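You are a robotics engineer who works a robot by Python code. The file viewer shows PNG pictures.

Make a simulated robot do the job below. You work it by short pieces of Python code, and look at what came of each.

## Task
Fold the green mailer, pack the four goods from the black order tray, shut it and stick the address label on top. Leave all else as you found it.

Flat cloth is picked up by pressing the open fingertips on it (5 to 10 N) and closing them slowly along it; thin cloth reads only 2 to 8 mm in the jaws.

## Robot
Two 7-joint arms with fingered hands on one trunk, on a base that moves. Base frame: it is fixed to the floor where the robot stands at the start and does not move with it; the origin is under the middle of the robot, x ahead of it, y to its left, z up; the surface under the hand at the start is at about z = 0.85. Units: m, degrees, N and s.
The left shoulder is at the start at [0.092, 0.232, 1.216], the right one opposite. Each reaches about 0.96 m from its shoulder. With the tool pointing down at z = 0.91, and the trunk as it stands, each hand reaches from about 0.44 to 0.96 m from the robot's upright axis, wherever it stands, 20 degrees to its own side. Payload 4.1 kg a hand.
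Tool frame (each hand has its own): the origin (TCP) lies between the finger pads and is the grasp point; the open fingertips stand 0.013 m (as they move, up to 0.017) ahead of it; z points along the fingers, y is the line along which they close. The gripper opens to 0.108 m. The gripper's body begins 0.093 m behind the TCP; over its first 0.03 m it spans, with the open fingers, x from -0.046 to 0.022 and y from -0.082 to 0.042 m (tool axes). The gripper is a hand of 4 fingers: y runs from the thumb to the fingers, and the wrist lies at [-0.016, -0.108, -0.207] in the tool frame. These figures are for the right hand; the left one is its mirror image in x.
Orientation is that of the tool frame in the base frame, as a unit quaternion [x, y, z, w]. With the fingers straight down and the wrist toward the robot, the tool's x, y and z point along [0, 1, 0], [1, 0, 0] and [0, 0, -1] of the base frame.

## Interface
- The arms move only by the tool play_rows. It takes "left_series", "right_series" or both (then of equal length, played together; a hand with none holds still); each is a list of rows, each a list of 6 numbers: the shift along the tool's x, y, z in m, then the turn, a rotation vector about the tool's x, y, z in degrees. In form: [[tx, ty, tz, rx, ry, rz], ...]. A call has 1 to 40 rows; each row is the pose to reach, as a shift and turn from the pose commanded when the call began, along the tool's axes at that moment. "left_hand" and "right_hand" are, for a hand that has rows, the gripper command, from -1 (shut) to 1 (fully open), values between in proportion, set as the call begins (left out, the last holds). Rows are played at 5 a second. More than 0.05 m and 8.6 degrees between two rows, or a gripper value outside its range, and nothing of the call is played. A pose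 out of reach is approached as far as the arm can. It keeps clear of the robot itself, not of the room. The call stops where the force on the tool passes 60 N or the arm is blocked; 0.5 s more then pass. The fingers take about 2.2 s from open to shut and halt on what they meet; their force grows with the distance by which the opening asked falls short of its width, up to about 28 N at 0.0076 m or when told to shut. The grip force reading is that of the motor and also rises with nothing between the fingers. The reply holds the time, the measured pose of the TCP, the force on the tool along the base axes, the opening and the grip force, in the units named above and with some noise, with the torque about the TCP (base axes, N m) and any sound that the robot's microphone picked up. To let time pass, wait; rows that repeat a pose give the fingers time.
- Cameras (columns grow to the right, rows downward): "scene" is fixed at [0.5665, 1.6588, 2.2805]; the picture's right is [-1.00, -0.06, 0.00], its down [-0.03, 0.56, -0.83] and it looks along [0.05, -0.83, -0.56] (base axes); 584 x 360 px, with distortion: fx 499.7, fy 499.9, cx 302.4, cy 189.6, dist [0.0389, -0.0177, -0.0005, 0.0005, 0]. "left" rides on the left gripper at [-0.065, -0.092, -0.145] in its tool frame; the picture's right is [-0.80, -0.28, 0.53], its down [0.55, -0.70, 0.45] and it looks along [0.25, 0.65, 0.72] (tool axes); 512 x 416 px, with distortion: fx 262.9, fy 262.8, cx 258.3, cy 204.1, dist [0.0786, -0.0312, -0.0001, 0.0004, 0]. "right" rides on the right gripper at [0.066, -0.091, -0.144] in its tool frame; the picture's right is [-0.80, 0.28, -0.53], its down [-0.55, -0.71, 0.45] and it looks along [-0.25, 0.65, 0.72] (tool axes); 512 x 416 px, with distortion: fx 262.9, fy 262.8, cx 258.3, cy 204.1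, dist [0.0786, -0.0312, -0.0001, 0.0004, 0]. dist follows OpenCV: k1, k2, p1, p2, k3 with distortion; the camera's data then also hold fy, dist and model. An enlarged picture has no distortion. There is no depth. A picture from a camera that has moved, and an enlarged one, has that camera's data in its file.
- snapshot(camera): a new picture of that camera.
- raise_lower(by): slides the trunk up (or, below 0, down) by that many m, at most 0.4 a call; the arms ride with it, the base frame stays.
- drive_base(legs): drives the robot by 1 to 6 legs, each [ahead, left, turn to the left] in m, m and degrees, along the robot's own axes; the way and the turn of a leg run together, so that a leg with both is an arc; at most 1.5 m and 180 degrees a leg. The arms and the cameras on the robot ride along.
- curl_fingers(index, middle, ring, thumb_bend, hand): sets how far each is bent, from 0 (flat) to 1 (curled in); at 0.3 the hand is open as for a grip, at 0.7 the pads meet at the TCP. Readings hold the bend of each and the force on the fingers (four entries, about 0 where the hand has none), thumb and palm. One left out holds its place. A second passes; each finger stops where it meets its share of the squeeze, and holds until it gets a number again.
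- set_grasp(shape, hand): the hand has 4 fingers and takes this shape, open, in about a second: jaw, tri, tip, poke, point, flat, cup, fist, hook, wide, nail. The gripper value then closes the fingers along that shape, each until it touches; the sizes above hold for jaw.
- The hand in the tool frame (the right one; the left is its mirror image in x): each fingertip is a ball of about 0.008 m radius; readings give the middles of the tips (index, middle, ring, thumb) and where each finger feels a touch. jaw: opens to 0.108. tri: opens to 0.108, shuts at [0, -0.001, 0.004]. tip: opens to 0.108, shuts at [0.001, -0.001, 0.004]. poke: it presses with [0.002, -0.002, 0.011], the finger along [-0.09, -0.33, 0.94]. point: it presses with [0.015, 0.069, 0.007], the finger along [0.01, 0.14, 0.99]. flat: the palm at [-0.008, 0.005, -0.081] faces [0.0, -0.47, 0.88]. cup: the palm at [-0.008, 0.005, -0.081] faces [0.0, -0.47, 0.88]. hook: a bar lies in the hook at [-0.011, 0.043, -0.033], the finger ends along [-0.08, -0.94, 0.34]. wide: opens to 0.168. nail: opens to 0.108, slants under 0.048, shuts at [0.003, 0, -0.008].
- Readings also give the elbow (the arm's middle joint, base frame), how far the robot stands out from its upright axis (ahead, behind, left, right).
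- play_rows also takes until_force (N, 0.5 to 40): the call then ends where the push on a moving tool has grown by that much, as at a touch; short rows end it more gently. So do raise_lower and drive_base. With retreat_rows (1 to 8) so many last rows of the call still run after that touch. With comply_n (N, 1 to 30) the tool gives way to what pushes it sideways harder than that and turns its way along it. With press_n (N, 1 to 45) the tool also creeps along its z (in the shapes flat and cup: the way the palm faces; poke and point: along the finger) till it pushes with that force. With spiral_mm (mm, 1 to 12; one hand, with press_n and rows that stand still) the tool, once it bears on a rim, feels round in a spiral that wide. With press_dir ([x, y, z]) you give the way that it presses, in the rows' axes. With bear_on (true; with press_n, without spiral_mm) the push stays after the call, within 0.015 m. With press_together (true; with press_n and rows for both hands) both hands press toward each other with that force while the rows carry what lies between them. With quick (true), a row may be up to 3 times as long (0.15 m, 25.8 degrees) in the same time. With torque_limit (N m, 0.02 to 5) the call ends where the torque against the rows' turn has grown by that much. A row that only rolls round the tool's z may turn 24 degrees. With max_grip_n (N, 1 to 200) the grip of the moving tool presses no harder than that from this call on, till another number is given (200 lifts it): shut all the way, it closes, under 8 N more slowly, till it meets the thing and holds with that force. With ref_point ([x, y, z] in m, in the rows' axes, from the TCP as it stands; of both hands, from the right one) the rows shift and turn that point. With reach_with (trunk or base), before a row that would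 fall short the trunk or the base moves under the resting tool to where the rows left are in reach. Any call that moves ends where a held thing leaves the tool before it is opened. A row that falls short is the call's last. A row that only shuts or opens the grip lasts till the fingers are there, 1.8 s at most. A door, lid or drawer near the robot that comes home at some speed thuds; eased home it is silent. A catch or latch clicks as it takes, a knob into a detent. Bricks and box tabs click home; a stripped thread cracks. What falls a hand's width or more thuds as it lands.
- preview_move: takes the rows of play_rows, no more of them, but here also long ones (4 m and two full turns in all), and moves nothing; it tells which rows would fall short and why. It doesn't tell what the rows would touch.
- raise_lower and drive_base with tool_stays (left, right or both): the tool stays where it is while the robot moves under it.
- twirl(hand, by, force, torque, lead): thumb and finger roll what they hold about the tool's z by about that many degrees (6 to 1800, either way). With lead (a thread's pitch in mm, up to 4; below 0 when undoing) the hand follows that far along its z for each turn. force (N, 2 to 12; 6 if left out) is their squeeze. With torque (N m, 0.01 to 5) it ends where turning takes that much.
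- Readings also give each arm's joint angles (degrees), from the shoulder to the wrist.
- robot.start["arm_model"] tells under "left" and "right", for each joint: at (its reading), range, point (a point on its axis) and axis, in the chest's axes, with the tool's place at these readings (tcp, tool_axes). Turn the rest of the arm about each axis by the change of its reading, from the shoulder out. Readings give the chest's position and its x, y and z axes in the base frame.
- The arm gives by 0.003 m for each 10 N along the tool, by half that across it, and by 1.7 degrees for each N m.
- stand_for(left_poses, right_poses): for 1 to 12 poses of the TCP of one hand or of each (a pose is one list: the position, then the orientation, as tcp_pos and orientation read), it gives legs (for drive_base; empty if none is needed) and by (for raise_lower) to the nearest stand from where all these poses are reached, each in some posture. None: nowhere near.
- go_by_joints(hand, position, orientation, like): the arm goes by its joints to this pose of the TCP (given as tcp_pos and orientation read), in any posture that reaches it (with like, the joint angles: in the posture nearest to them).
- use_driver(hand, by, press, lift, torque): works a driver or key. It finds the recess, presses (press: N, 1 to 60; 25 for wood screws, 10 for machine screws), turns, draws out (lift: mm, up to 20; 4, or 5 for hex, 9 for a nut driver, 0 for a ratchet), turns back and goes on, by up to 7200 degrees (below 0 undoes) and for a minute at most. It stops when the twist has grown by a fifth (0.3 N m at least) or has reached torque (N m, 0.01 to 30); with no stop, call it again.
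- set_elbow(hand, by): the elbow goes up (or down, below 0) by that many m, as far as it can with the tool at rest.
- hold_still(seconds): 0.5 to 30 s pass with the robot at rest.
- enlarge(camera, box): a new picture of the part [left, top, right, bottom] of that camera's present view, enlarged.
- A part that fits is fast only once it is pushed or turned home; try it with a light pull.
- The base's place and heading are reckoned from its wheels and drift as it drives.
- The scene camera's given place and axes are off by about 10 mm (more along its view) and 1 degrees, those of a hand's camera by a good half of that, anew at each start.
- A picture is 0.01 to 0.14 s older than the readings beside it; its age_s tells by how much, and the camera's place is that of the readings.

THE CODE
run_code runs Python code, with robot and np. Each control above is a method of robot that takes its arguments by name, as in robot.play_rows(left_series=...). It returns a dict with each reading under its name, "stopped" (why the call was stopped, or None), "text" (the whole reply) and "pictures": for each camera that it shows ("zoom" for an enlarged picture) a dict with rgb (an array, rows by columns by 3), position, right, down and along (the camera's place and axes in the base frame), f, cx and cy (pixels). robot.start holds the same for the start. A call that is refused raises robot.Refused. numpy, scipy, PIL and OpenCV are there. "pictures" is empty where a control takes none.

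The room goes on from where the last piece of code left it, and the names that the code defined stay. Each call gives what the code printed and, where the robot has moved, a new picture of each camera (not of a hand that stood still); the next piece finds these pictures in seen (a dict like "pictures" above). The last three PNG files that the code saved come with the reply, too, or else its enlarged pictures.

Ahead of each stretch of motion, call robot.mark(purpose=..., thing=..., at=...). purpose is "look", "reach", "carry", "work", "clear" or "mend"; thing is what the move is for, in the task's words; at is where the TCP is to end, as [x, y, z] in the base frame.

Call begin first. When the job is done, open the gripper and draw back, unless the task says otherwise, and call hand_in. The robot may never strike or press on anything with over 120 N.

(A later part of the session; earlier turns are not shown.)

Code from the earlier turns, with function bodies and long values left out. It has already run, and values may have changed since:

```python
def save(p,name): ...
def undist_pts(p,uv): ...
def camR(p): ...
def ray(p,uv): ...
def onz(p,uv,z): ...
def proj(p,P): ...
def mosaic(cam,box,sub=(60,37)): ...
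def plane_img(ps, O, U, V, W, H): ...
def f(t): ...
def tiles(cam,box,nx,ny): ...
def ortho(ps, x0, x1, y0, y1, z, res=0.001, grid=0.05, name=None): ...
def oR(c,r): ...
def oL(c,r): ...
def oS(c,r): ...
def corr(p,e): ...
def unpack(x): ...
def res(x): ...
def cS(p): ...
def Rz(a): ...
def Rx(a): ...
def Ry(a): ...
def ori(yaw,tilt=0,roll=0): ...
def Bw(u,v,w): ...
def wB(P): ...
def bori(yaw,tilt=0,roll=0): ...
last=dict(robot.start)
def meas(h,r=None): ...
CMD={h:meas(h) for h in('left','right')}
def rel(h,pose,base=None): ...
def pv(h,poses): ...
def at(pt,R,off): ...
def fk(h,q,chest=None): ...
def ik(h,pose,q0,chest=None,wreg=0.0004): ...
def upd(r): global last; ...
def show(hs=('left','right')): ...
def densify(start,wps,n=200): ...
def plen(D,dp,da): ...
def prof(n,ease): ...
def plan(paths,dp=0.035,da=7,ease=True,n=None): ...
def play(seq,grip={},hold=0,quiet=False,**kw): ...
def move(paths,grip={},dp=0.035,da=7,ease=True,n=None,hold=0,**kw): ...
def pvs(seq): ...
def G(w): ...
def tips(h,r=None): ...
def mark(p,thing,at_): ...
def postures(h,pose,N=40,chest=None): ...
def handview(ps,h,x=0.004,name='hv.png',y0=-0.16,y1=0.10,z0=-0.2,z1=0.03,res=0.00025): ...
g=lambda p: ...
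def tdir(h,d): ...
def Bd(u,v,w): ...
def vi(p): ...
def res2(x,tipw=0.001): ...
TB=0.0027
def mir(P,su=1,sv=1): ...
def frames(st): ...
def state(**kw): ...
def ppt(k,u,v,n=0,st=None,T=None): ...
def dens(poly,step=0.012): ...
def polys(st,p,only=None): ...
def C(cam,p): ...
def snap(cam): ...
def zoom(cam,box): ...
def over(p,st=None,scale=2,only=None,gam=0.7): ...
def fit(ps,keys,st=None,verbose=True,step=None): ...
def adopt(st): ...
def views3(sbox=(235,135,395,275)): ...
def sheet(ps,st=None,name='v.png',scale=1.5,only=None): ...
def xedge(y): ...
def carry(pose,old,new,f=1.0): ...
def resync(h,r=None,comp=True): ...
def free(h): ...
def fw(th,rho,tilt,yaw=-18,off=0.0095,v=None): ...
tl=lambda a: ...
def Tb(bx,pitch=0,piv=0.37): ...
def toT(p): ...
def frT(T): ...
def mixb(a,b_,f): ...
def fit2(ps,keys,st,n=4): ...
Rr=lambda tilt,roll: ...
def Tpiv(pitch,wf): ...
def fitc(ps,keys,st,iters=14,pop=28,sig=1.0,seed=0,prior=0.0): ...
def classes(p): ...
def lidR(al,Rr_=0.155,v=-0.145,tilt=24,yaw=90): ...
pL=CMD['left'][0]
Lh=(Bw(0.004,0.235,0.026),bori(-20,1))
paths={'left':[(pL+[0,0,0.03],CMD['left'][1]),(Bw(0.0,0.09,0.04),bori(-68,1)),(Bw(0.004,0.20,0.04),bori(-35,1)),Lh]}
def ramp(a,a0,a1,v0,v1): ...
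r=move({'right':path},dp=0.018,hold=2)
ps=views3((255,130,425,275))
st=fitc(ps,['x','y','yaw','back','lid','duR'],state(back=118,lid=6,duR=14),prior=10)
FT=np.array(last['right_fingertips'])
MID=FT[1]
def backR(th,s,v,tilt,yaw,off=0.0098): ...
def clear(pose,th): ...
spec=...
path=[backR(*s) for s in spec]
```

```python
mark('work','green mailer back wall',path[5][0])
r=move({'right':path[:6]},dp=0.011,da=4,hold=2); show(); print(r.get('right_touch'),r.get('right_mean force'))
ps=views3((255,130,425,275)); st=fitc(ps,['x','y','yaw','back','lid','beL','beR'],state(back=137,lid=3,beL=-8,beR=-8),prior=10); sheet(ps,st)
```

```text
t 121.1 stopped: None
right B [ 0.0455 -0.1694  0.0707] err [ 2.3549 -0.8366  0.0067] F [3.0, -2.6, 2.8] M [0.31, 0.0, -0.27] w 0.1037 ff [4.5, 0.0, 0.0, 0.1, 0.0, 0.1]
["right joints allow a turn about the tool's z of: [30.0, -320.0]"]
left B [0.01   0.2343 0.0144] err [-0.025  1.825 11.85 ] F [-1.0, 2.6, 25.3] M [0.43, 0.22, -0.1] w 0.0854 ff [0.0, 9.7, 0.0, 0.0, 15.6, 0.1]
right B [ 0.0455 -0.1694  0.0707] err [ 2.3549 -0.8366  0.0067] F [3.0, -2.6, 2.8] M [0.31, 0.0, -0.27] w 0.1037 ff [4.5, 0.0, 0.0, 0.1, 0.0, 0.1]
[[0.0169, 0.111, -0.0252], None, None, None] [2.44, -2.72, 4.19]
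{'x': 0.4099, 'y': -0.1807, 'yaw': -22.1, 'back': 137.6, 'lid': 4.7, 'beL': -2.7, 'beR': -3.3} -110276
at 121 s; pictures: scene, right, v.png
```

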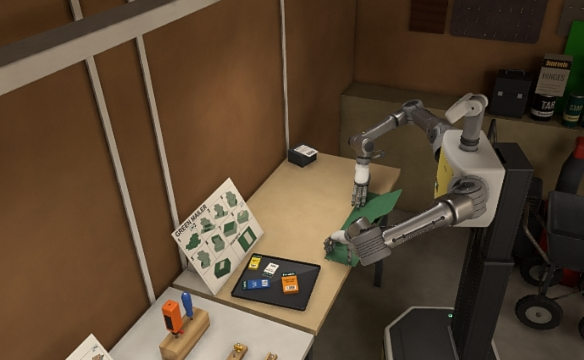

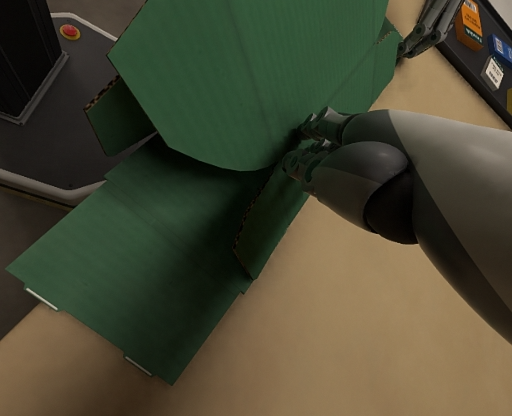

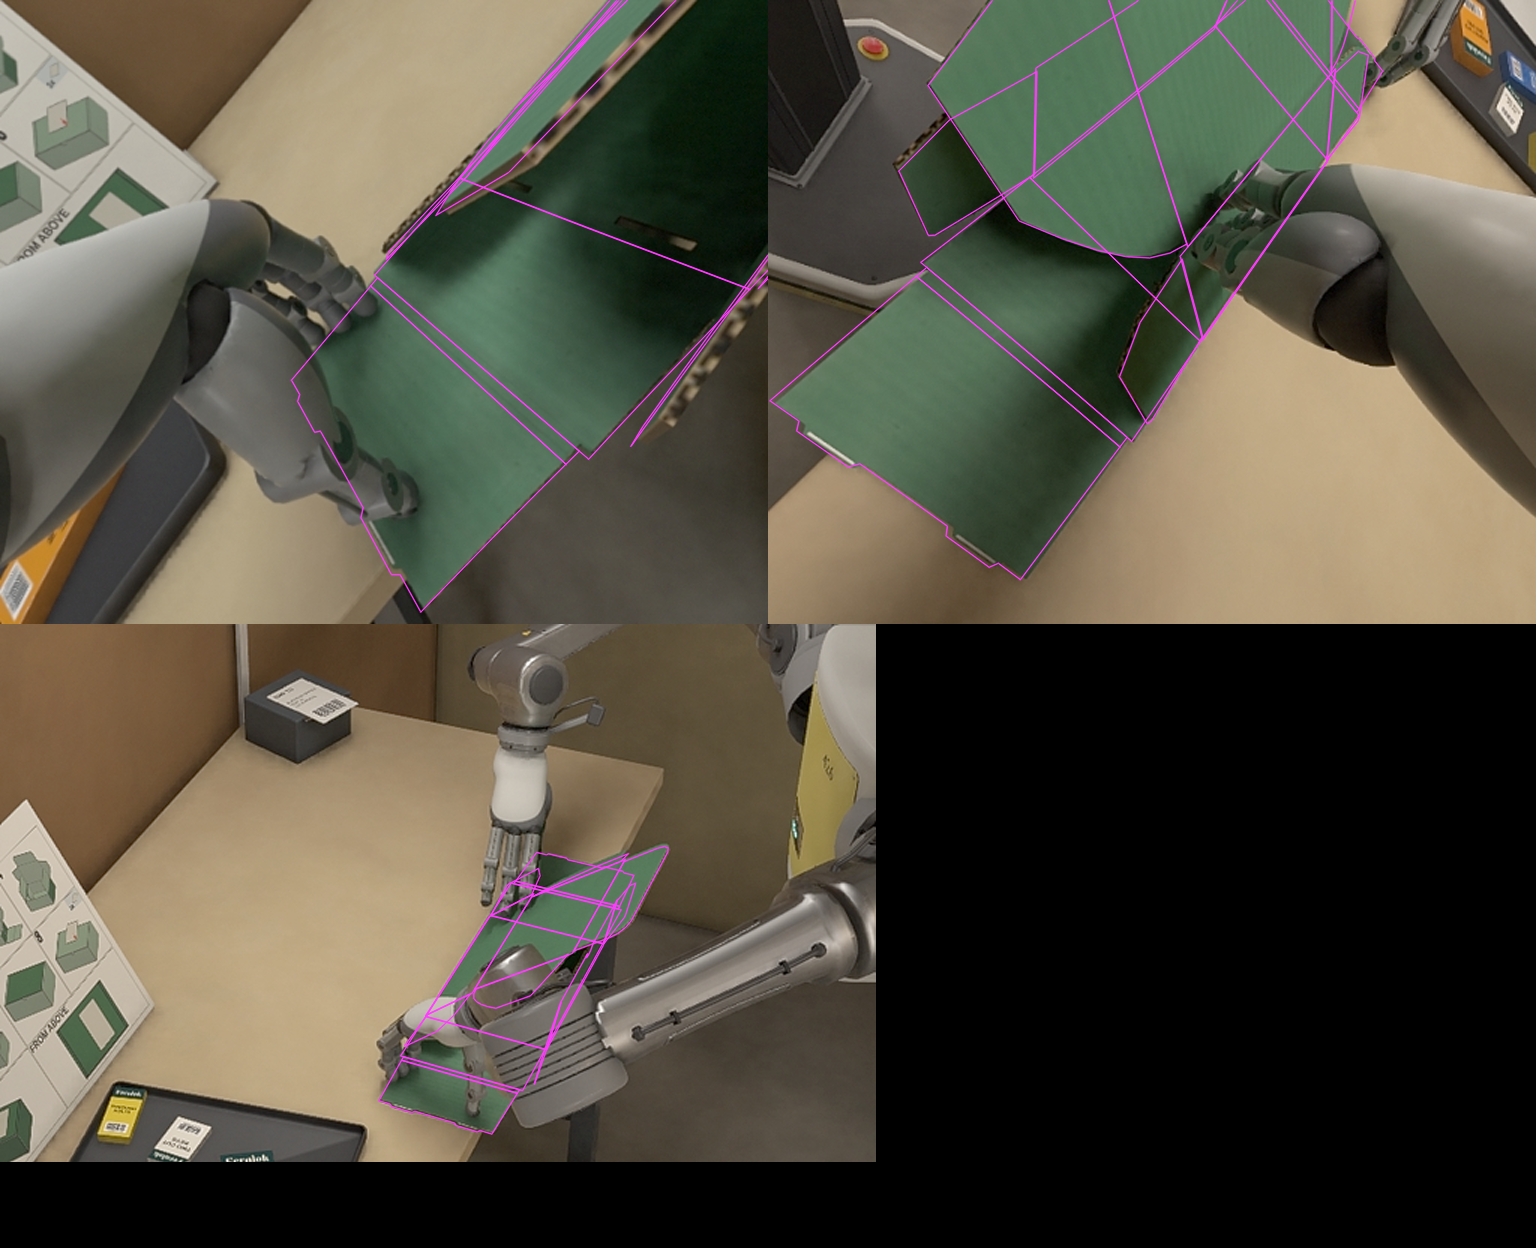

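```python
path=[backR(142,0.058,-0.058,-18,100),backR(145,0.055,-0.058,-18,100),backR(148,0.054,-0.058,-18,100)]
mark('work','green mailer back wall',path[-1][0])
r=play({'right':path},hold=1,until_force=9); print(r.get('right_touch'))
ps=views3((255,130,425,275)); st=fitc(ps,['x','y','yaw','back','lid','beL','beR'],dict(st,back=142),prior=10); sheet(ps,st)
```

```text
t 122.5 stopped: None
right B [ 0.0447 -0.1692  0.0603] err [ 1.3813 -0.187   2.7874] F [1.9, -4.2, 7.5] M [0.94, -0.05, -0.26] w 0.0 ff [8.8, 0.0, 0.1, 0.0, 0.0, 0.0]
["right joints allow a turn about the tool's z of: [30.0, -320.0]"]
[[0.0182, 0.1117, -0.0266], None, None, None]
{'x': 0.4093, 'y': -0.1796, 'yaw': -21.9, 'back': 144.0, 'lid': 0.6, 'beL': -3.7, 'beR': -9.4} -123431
at 122 s; pictures: scene, right, v.png
```

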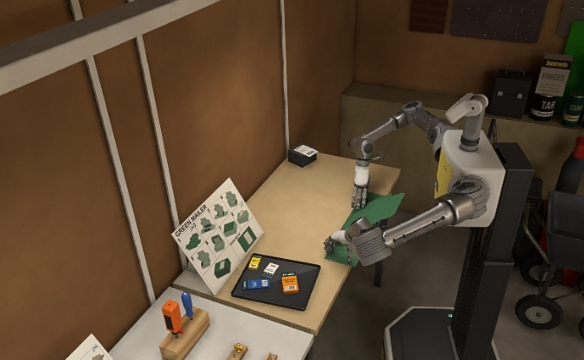

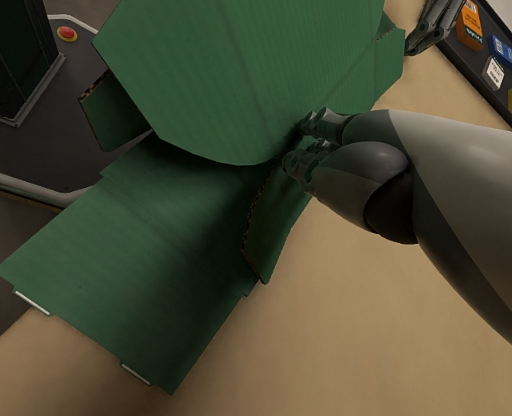

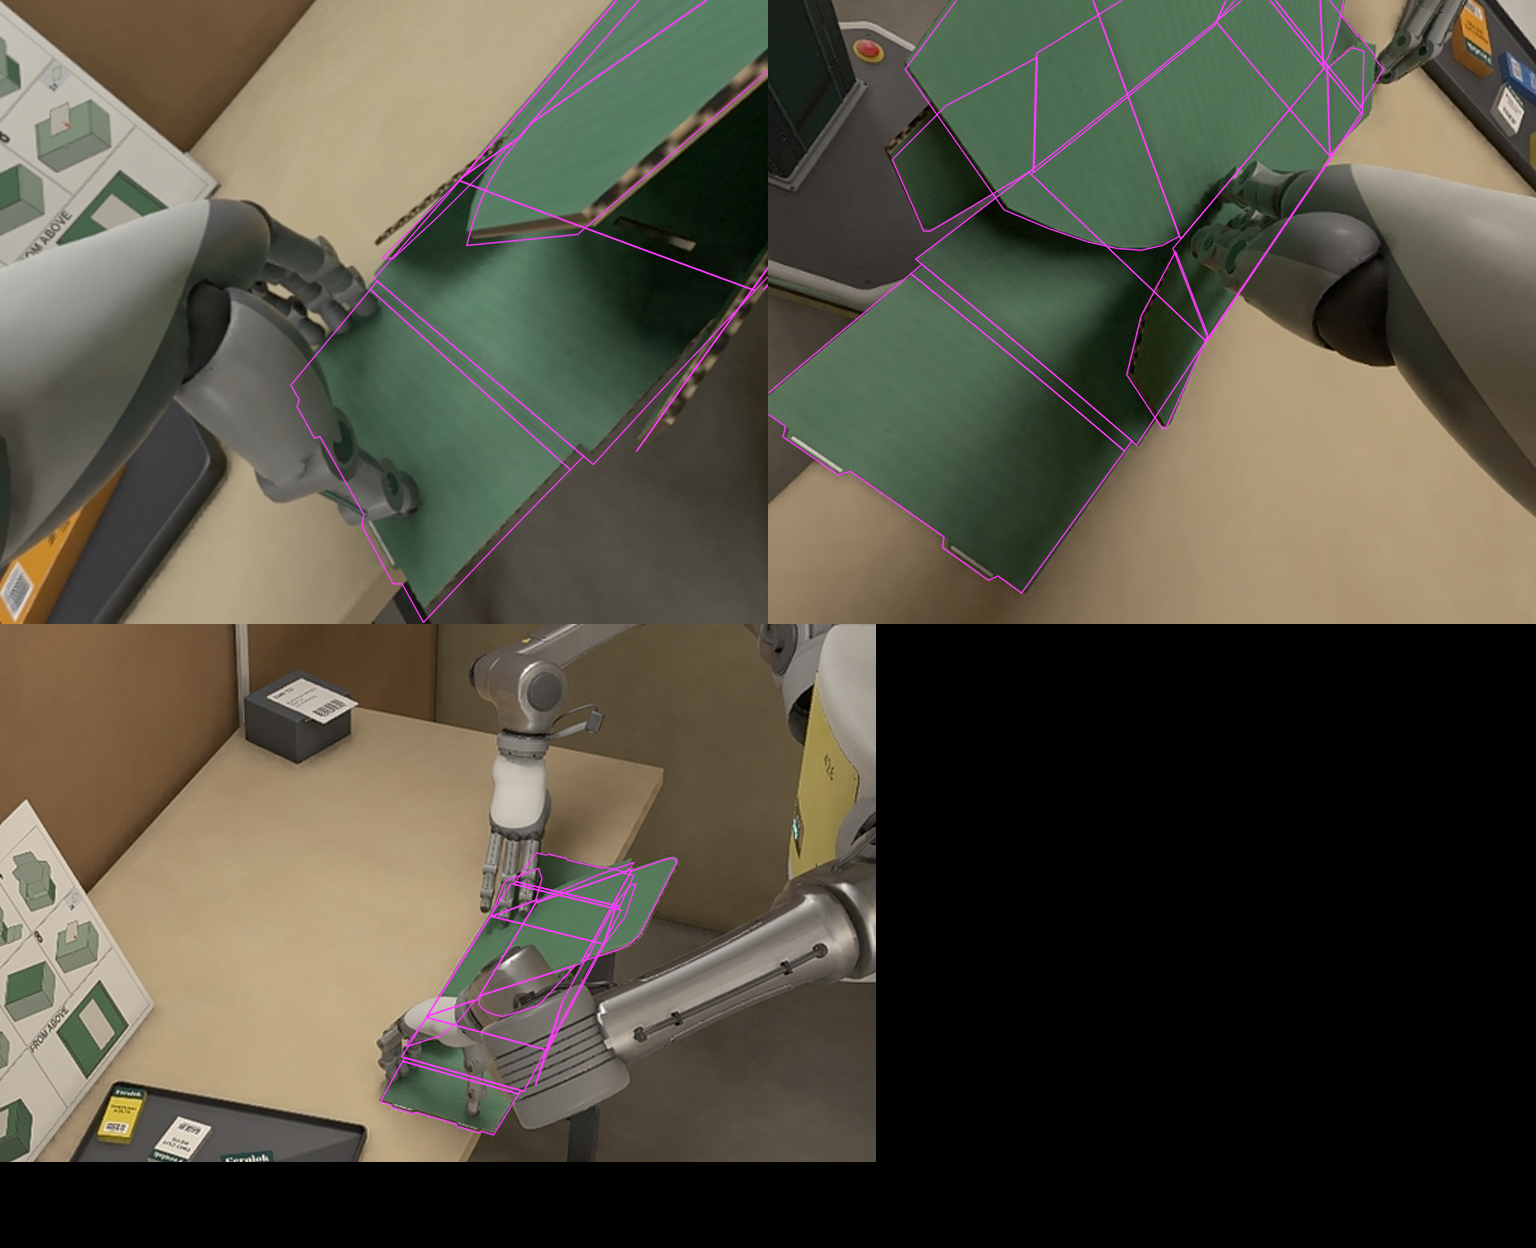

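```python
st.update(x=0.4097,y=-0.1807,yaw=-22.0); adopt(st)
spec=[(135,0.058,-0.058,-18,100,0.0098),(120,0.062,-0.06,-17,101,0.013),(105,0.064,-0.068,-15,102,0.016),(90,0.064,-0.085,-12,102,0.022),(78,0.062,-0.115,-9,101,0.032),(70,0.055,-0.15,-6,97,0.036)]
path=[backR(*s) for s in spec]
for s,p in zip(spec,path): print(s[0],clear(p,s[0]))
print(pvs(plan({'right':path},dp=0.02)))
mark('clear','green mailer back wall',path[-1][0])
r=move({'right':path},dp=0.02,da=5); show(); print(r.get('right_touch'))
ps=views3((245,110,415,275)); st=fitc(ps,['x','y','yaw','back','lid','beL','beR','duR','duL'],state(back=78,lid=0,beL=-4,beR=-4,duR=14),prior=10); sheet(ps,st)
```

```text
135 [[0.006, 0.091, -0.06], [0.01, 0.059, -0.058], [0.035, 0.05, -0.057], [0.02, 0.093, -0.113]]
120 [[0.002, 0.093, -0.062], [0.013, 0.063, -0.06], [0.04, 0.061, -0.058], [0.015, 0.097, -0.116]]
105 [[-0.003, 0.091, -0.072], [0.016, 0.065, -0.068], [0.042, 0.07, -0.066], [0.01, 0.097, -0.125]]
90 [[-0.002, 0.086, -0.09], [0.022, 0.065, -0.085], [0.046, 0.077, -0.084], [0.008, 0.091, -0.143]]
78 [[0.004, 0.078, -0.12], [0.032, 0.063, -0.115], [0.054, 0.079, -0.115], [0.013, 0.083, -0.174]]
70 [[0.006, 0.067, -0.155], [0.036, 0.056, -0.15], [0.055, 0.075, -0.152], [0.012, 0.069, -0.209]]
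['every row is in reach']
t 126.6 stopped: None
right B [ 0.131  -0.2639  0.0373] err [-0.1802 -0.5428  0.9052] F [-0.1, 0.3, -0.2] M [-0.04, -0.04, 0.01] w 0.1036 ff [0.0, 0.0, 0.0, 0.1, 0.0, 0.1]
["right joints allow a turn about the tool's z of: [40.0, -290.0]"]
left B [0.01   0.2325 0.0147] err [ 0.075  1.625 12.15 ] F [-0.9, 2.1, 24.9] M [0.34, 0.15, -0.1] w 0.0859 ff [0.1, 10.6, 0.0, 0.0, 14.9, 0.1]
right B [ 0.131  -0.2639  0.0373] err [-0.1802 -0.5428  0.9052] F [-0.1, 0.3, -0.2] M [-0.04, -0.04, 0.01] w 0.1036 ff [0.0, 0.0, 0.0, 0.1, 0.0, 0.1]
None
{'x': 0.4108, 'y': -0.1815, 'yaw': -21.8, 'back': 74.5, 'lid': -0.7, 'beL': -0.8, 'beR': -1.6, 'duR': 14.8, 'duL': 2.7} -147436
at 127 s; pictures: scene, right, v.png
```

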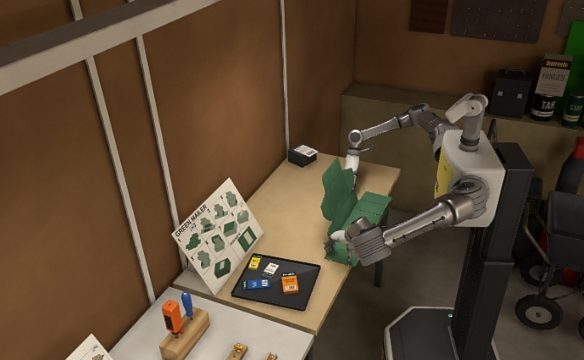

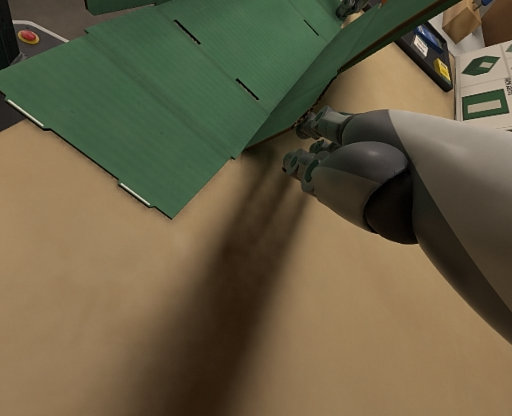

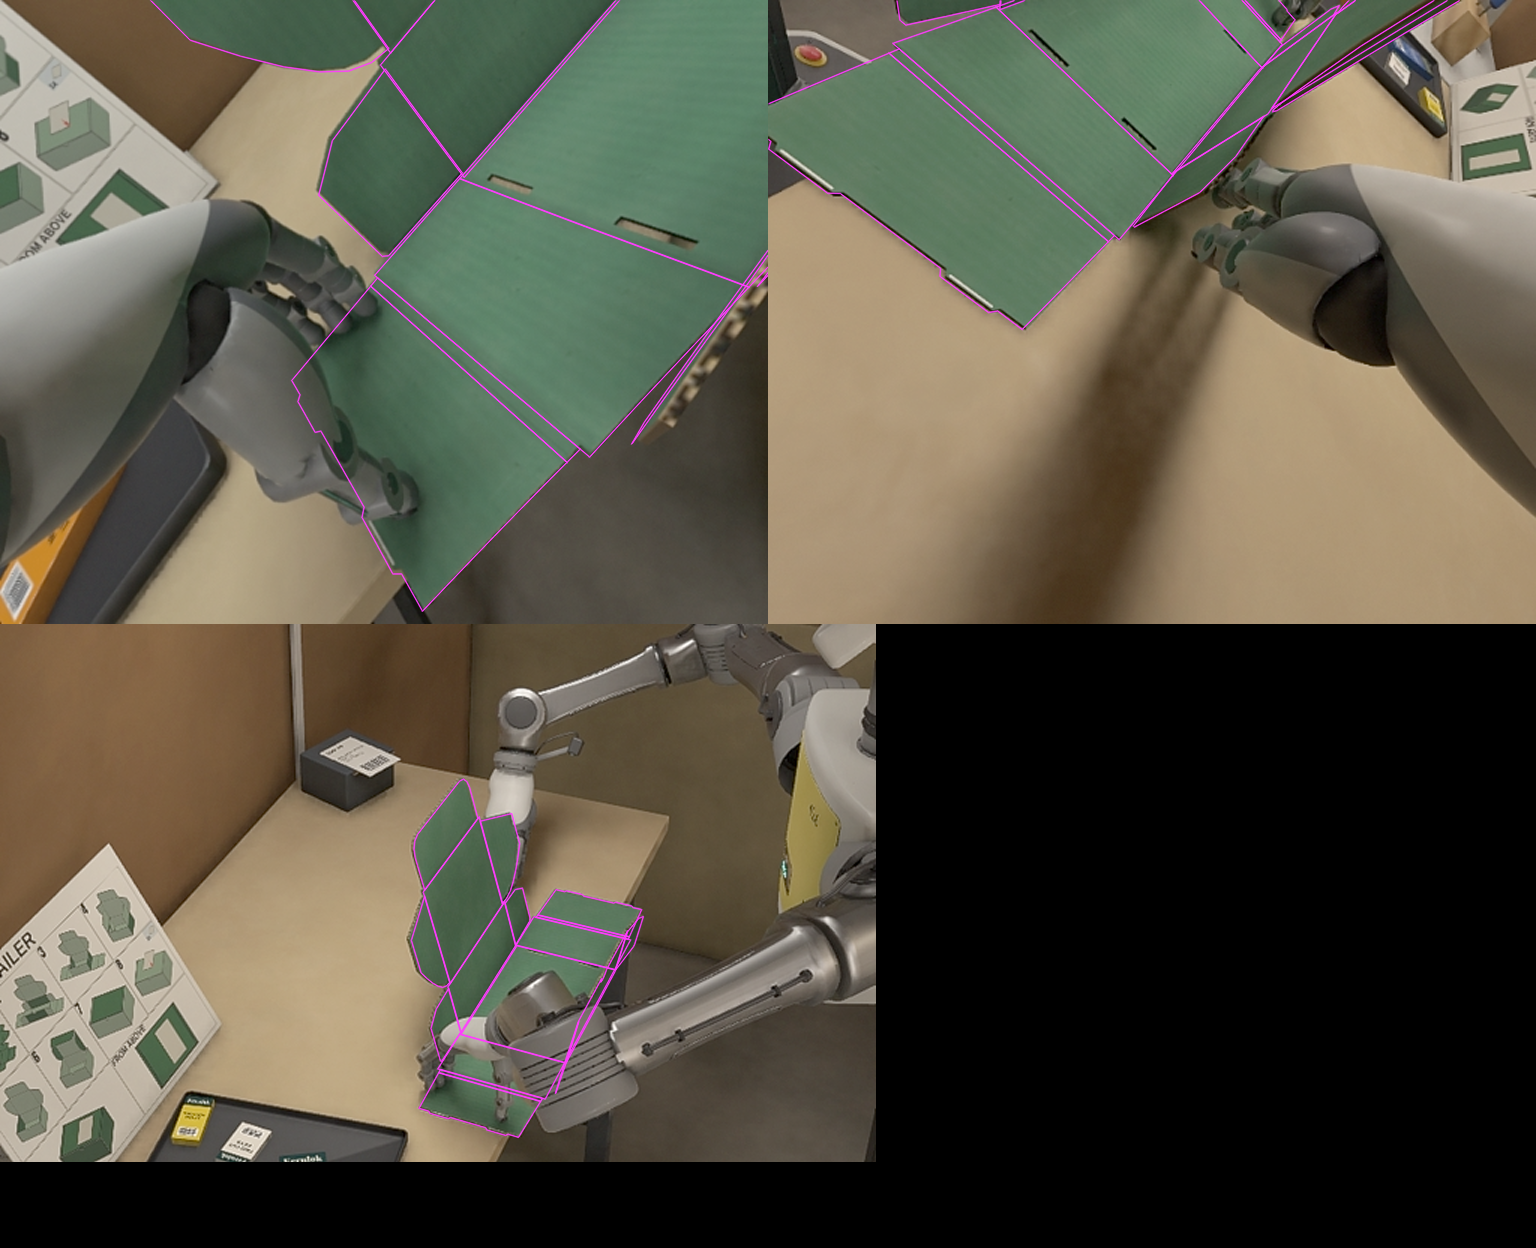

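```python
st.update(beL=-1.5,beR=-1.5,lid=0); adopt(st)
mark('reach','green mailer right back ear',Bw(0.1,-0.265,0.01))
r=upd(robot.curl_fingers(index=0.04,middle=0.93,ring=0.93,hand='right')); FT=np.array(r['right_fingertips']); print(FT)
IXF=FT[0].copy()
def earP(h,k,psi,wall,yaw,tilt=-4,rr=0.055,hh=0.024,off=0.0098):
    s=1 if k[-1]=='L' else -1; su=1 if k[0]=='b' else -1
    s_=state(**{k:psi,('back' if su>0 else 'front'):wall})
    return at(ppt(k,su*(0.0755+hh),s*(0.110+rr),-off,s_),bori(yaw,tilt),IXF if h=='right' else IXL)
Rs=earP('right','beR',-2,75,92,off=0.016)
resync('left'); pL=CMD['left'][0]
Lh=(Bw(-0.003,0.062,0.026),bori(-85,1))
paths={'left':[(pL+[0,0,0.032],CMD['left'][1]),(Bw(0.002,0.19,0.04),bori(-45,1)),(Bw(-0.003,0.10,0.04),bori(-82,1)),Lh],'right':[Rs]}
print(pvs(plan(paths))); print(wB(FT@Rs[1].T+Rs[0]))
mark('reach','green mailer floor',Bw(-0.003,0.062,0.015))
move(paths,grip={'left':G(0.068)},dp=0.03,da=8); free('left'); free('right')
mark('work','green mailer floor',Bw(-0.003,0.062,0.015))
r=play({'left':[CMD['left']]*6},press_n=22,bear_on=True,press_dir=tdir('left',[0,0,-1])); show()
ps=views3((245,110,415,275)); st=fitc(ps,['x','y','yaw','back','front'],state(),prior=10); sheet(ps,st)
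print(wB(tips('left')),wB(tips('right')))
```

```text
[[ 0.012   0.1018 -0.023 ]
 [-0.0109  0.058   0.0143]
 [-0.0341  0.0508  0.0034]
 [ 0.0148  0.0536 -0.0301]]
['every row is in reach']
[[ 0.099  -0.1644  0.0199]
 [ 0.1235 -0.2099 -0.0143]
 [ 0.1469 -0.2155 -0.0029]
 [ 0.0979 -0.2121  0.0303]]
t 131.5 stopped: None
left B [-0.0039  0.0641  0.0285] err [-0.0192  2.2748  2.5   ] F [0.1, -0.6, -0.3] M [-0.02, 0.01, -0.03] w 0.0678 ff [0.2, 0.0, 0.1, 0.1, 0.0, 0.1]
right B [ 0.1161 -0.2676  0.0043] err [ 1.2427 -1.0113  0.2459] F [1.4, 0.1, -0.3] M [0.0, 0.03, -0.01] w 0.0316 ff [0.0, 0.0, 0.1, 0.0, 0.0, 0.1]
["left joints allow a turn about the tool's z of: [130.0, -150.0]", "right joints allow a turn about the tool's z of: [50.0, -300.0]"]
left book reset
t 133.0 stopped: None
left B [-0.0043  0.0632  0.0159] err [ 0.175 -0.05  11.1  ] F [0.7, -0.2, 22.2] M [0.52, -0.27, -0.03] w 0.0678 ff [0.2, 5.0, 0.0, 0.0, 16.9, 0.0]
["left joints allow a turn about the tool's z of: [120.0, -160.0]"]
left B [-0.0043  0.0632  0.0159] err [ 0.175 -0.05  11.1  ] F [0.7, -0.2, 22.2] M [0.52, -0.27, -0.03] w 0.0678 ff [0.2, 5.0, 0.0, 0.0, 16.9, 0.0]
right B [ 0.1157 -0.2674  0.0039] err [ 0.9427 -0.7113 -0.1541] F [-0.5, 0.3, -0.3] M [-0.02, 0.0, -0.01] w 0.0316 ff [0.0, 0.0, 0.0, 0.0, 0.0, 0.0]
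{'x': 0.4106, 'y': -0.1808, 'yaw': -21.9, 'back': 73.5, 'front': 79.6} -146253
[[-0.0089  0.0202  0.0119]
 [ 0.0101  0.0231  0.0129]
 [ 0.0266  0.0242  0.0149]
 [-0.0035  0.1063  0.0136]] [[ 0.0991 -0.1662  0.0182]
 [ 0.127  -0.2775  0.0536]
 [ 0.1439 -0.2796  0.0585]
 [ 0.0987 -0.2125  0.0303]]
at 133 s; pictures: scene, right, left, v.png
```

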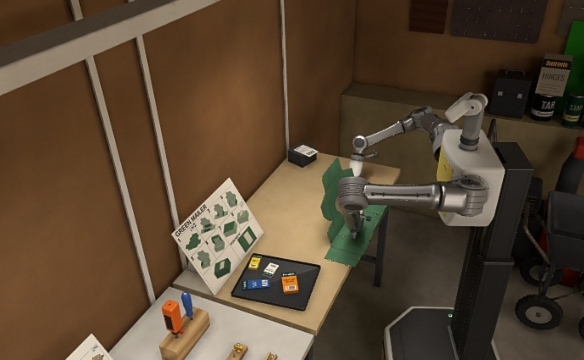

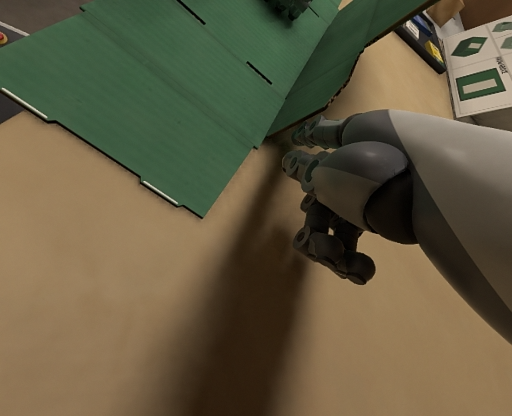

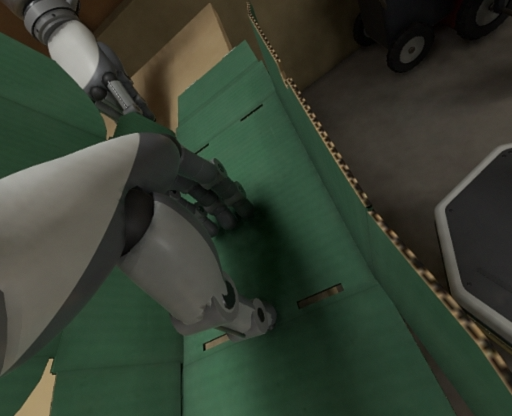

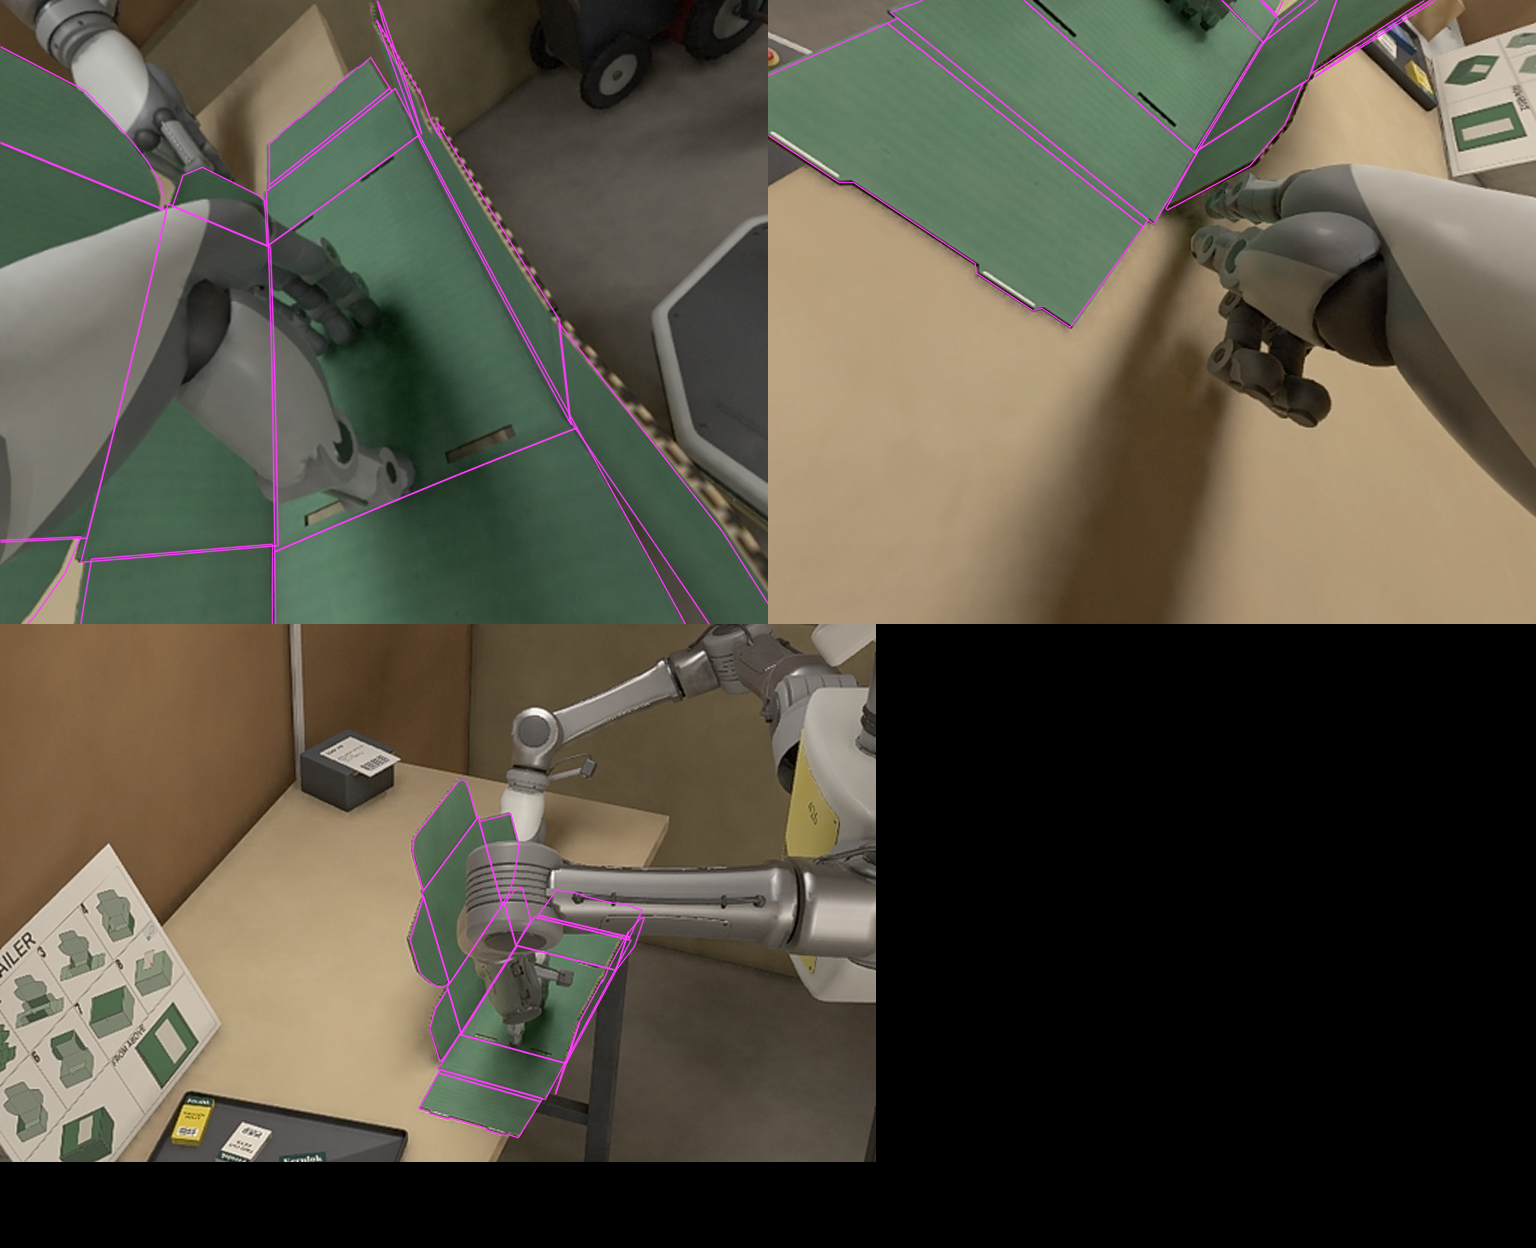

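```python
adopt(st); FT=np.array(last['right_fingertips']); IXF=FT[0].copy(); print(FT)
p,R=CMD['left']
play({'left':[(p,R@Rx(a)) for a in (0.7,1.3,1.3,1.3)]},press_n=23,bear_on=True,press_dir=tdir('left',[0,0,-1]))
path=[earP('right','beR',a,ramp(a,0,25,76,82),ramp(a,5,110,92,73)) for a in range(2,143,10)]
print(pvs(plan({'right':path},dp=0.012)))
print([wB(p[0]+p[1]@IXF).round(3).tolist() for p in path[::2]])
mark('work','green mailer right back ear',path[-1][0])
r=move({'right':path},dp=0.011,hold=2); show(); print(r.get('right_touch'),r.get('right_mean force'))
ps=views3((245,110,415,275)); st=fitc(ps,['back','beR'],state(beR=138,back=76),prior=5); sheet(ps,st)
```

```text
[[ 0.0123  0.1006 -0.0213]
 [-0.0106 -0.014  -0.0489]
 [-0.0274 -0.0172 -0.0537]
 [ 0.0148  0.0536 -0.0301]]
t 134.1 stopped: None
left B [-0.0041  0.0624  0.0161] err [-0.025  0.3   11.05 ] F [-0.1, 1.2, 22.1] M [0.04, -0.05, -0.14] w 0.0693 ff [4.3, 7.1, 0.0, 0.0, 11.3, 0.1]
["left joints allow a turn about the tool's z of: [120.0, -160.0]"]
['every row is in reach']
[[0.089, -0.165, 0.023], [0.068, -0.165, 0.027], [0.05, -0.157, 0.029], [0.035, -0.144, 0.031], [0.026, -0.127, 0.033], [0.024, -0.108, 0.033], [0.028, -0.089, 0.032], [0.038, -0.073, 0.031]]
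t 139.3 stopped: None
right B [ 0.0211 -0.1733  0.017 ] err [ 1.4904 -0.1448  0.3268] F [1.1, -1.1, -0.2] M [-0.02, 0.0, 0.03] w 0.0307 ff [0.0, 0.1, 0.0, 0.0, 0.1, 0.0]
["right joints allow a turn about the tool's z of: [10.0, -360.0]"]
left B [-0.0039  0.0625  0.016 ] err [ 0.175  0.3   10.95 ] F [-0.9, 3.0, 21.3] M [-0.15, -0.1, 0.09] w 0.0669 ff [0.0, 12.8, 0.0, 0.0, 8.7, 0.0]
right B [ 0.0211 -0.1733  0.017 ] err [ 1.4904 -0.1448  0.3268] F [1.1, -1.1, -0.2] M [-0.02, 0.0, 0.03] w 0.0307 ff [0.0, 0.1, 0.0, 0.0, 0.1, 0.0]
None [-0.65, -0.08, -0.28]
{'back': 46.1, 'beR': 138.0} -183423
at 139 s; pictures: scene, right, v.png
```

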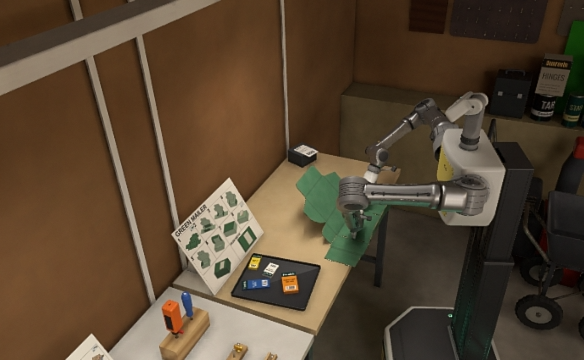

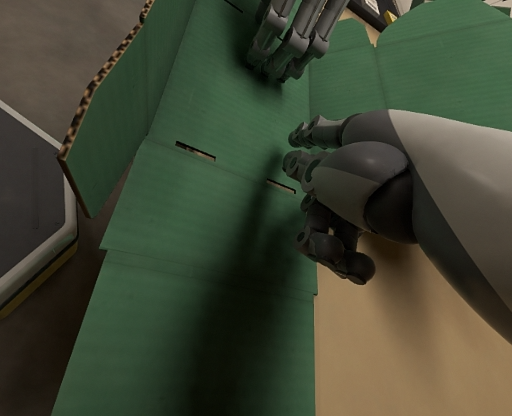

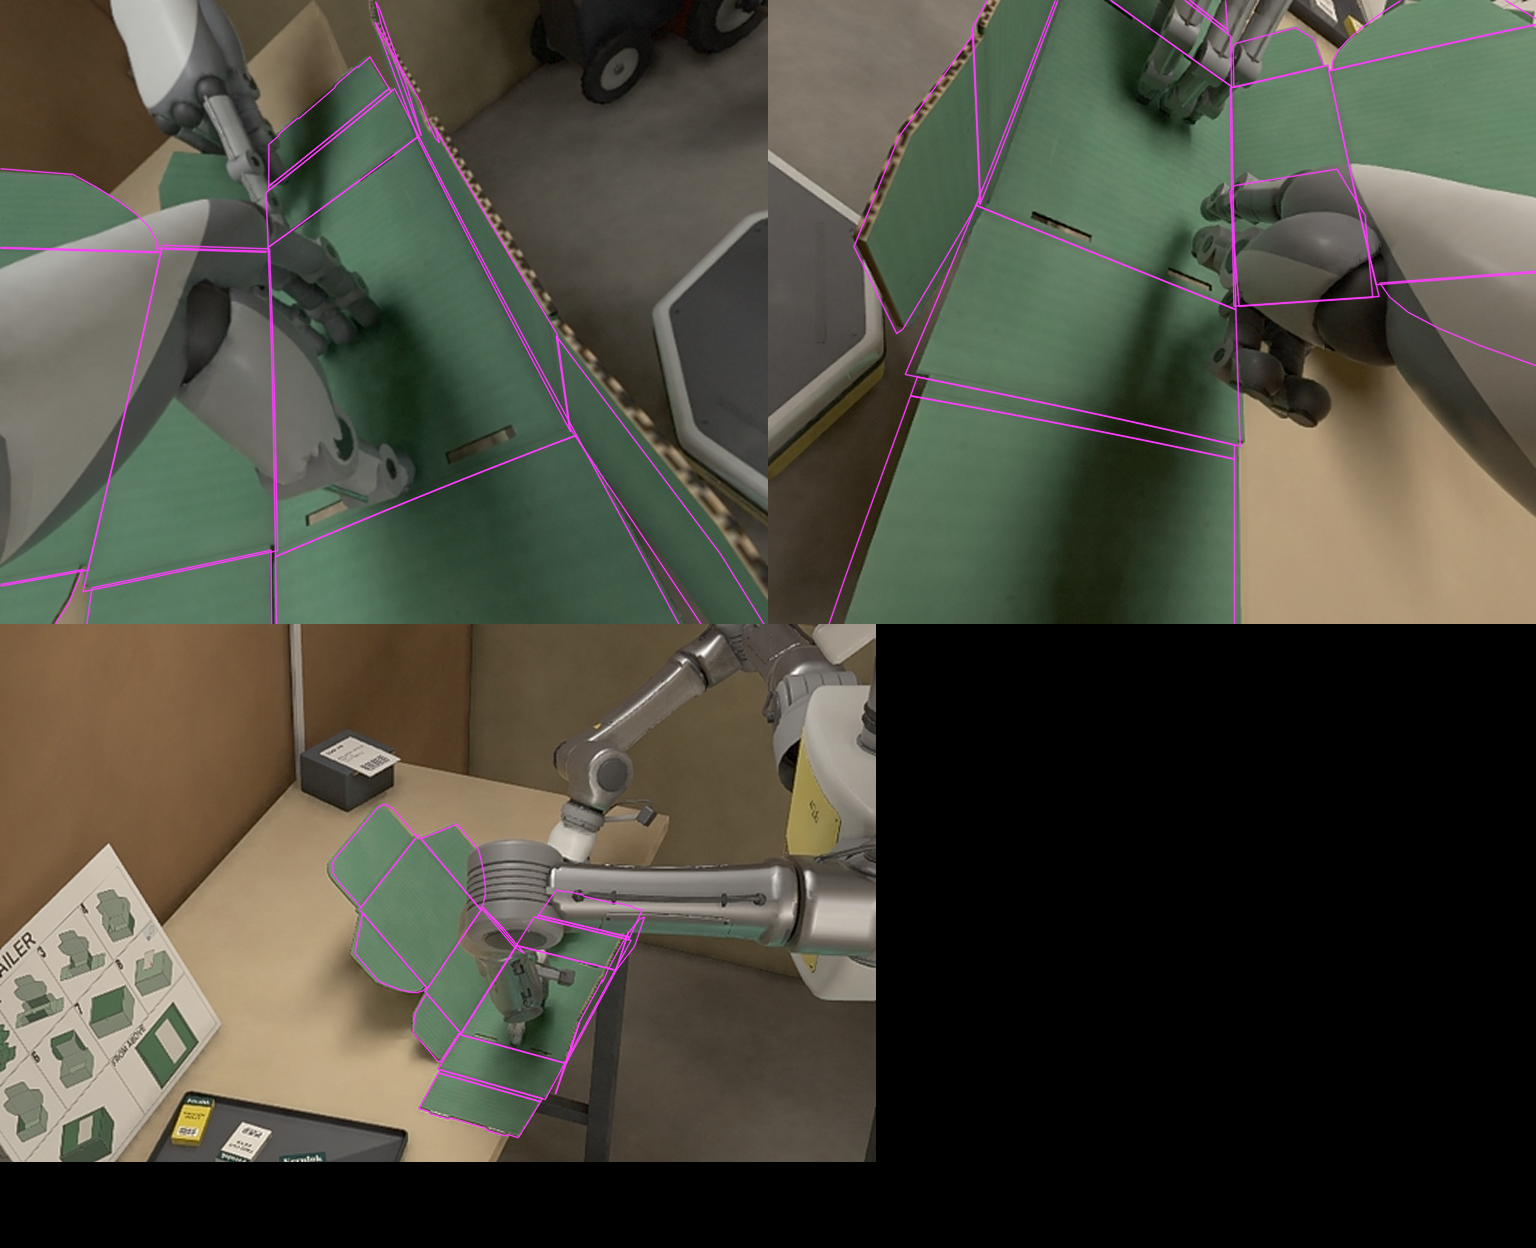

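```python
zs=[zoom('left',[70,40,230,170]),zoom('right',[260,130,460,300]),zoom('scene',[300,170,385,235])]
st=fitc([ps[0],zs[0],zs[2]],['back','beR'],state(beR=20,back=46),prior=5); sheet(zs,st)
print(last['right_finger forces'],last['right_force'],last['right_moment'],last['right_bend']); print(wB(tips('right')))
for uv in((0.0785,-0.1778),(0.1345,-0.1808),(0.1475,-0.155)): print(wB(ppt('beR',*uv,0,st)))
```

```text
{'back': 44.7, 'beR': 68.5} -199282
[0.0, 0.1, 0.0, 0.0, 0.1, 0.0] [1.1, -1.1, -0.2] [-0.02, 0.0, 0.03] [0.05, 0.93, 0.93, 0.31]
[[ 0.0373 -0.0746  0.0299]
 [ 0.0283 -0.1862  0.0668]
 [ 0.0435 -0.1937  0.0718]
 [ 0.0228 -0.1157  0.043 ]]
[ 0.0333 -0.1348  0.0483]
[ 0.0712 -0.1359  0.0897]
[ 0.0973 -0.1265  0.0817]
at 139 s; pictures: v.png
```

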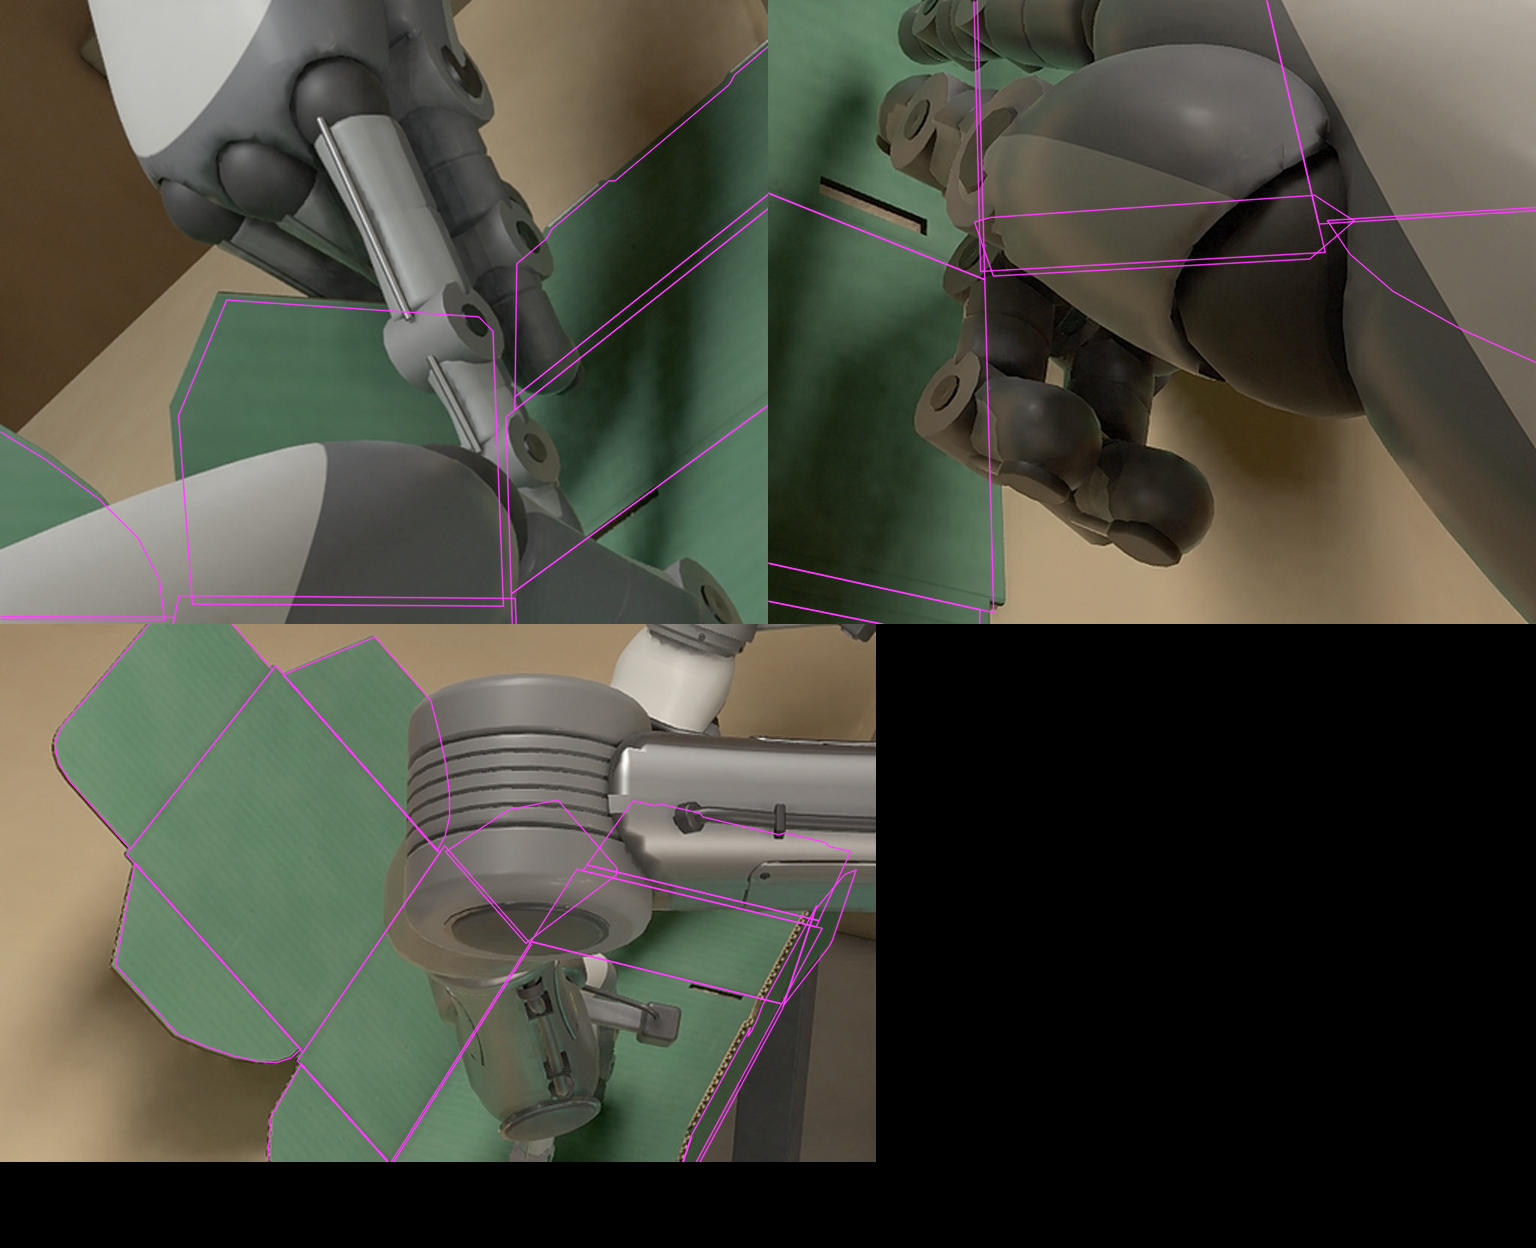

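```python
p,R=CMD['right']
mark('mend','green mailer back wall',p+Bd(-0.02,-0.10,0.0))
move({'right':[(p+Bd(-0.02,-0.012,0),R),(p+Bd(-0.028,-0.06,0),R),(p+Bd(-0.01,-0.115,0.012),bori(85,0))]},dp=0.02)
ps=views3((245,110,415,275)); st=fitc(ps,['back','beR','lid'],state(beR=65,back=50),prior=5,sig=2); sheet(ps,st)
```

```text
t 141.6 stopped: None
right B [ 0.0118 -0.2877  0.0306] err [2.3251 0.0947 1.9268] F [-0.3, -0.3, 0.2] M [0.0, -0.04, 0.0] w 0.0316 ff [0.1, 0.0, 0.0, 0.0, 0.1, 0.0]
["right joints allow a turn about the tool's z of: [100.0, -270.0]"]
{'back': 46.4, 'beR': 69.7, 'lid': -1.5} -135496
at 142 s; pictures: scene, right, v.png
```

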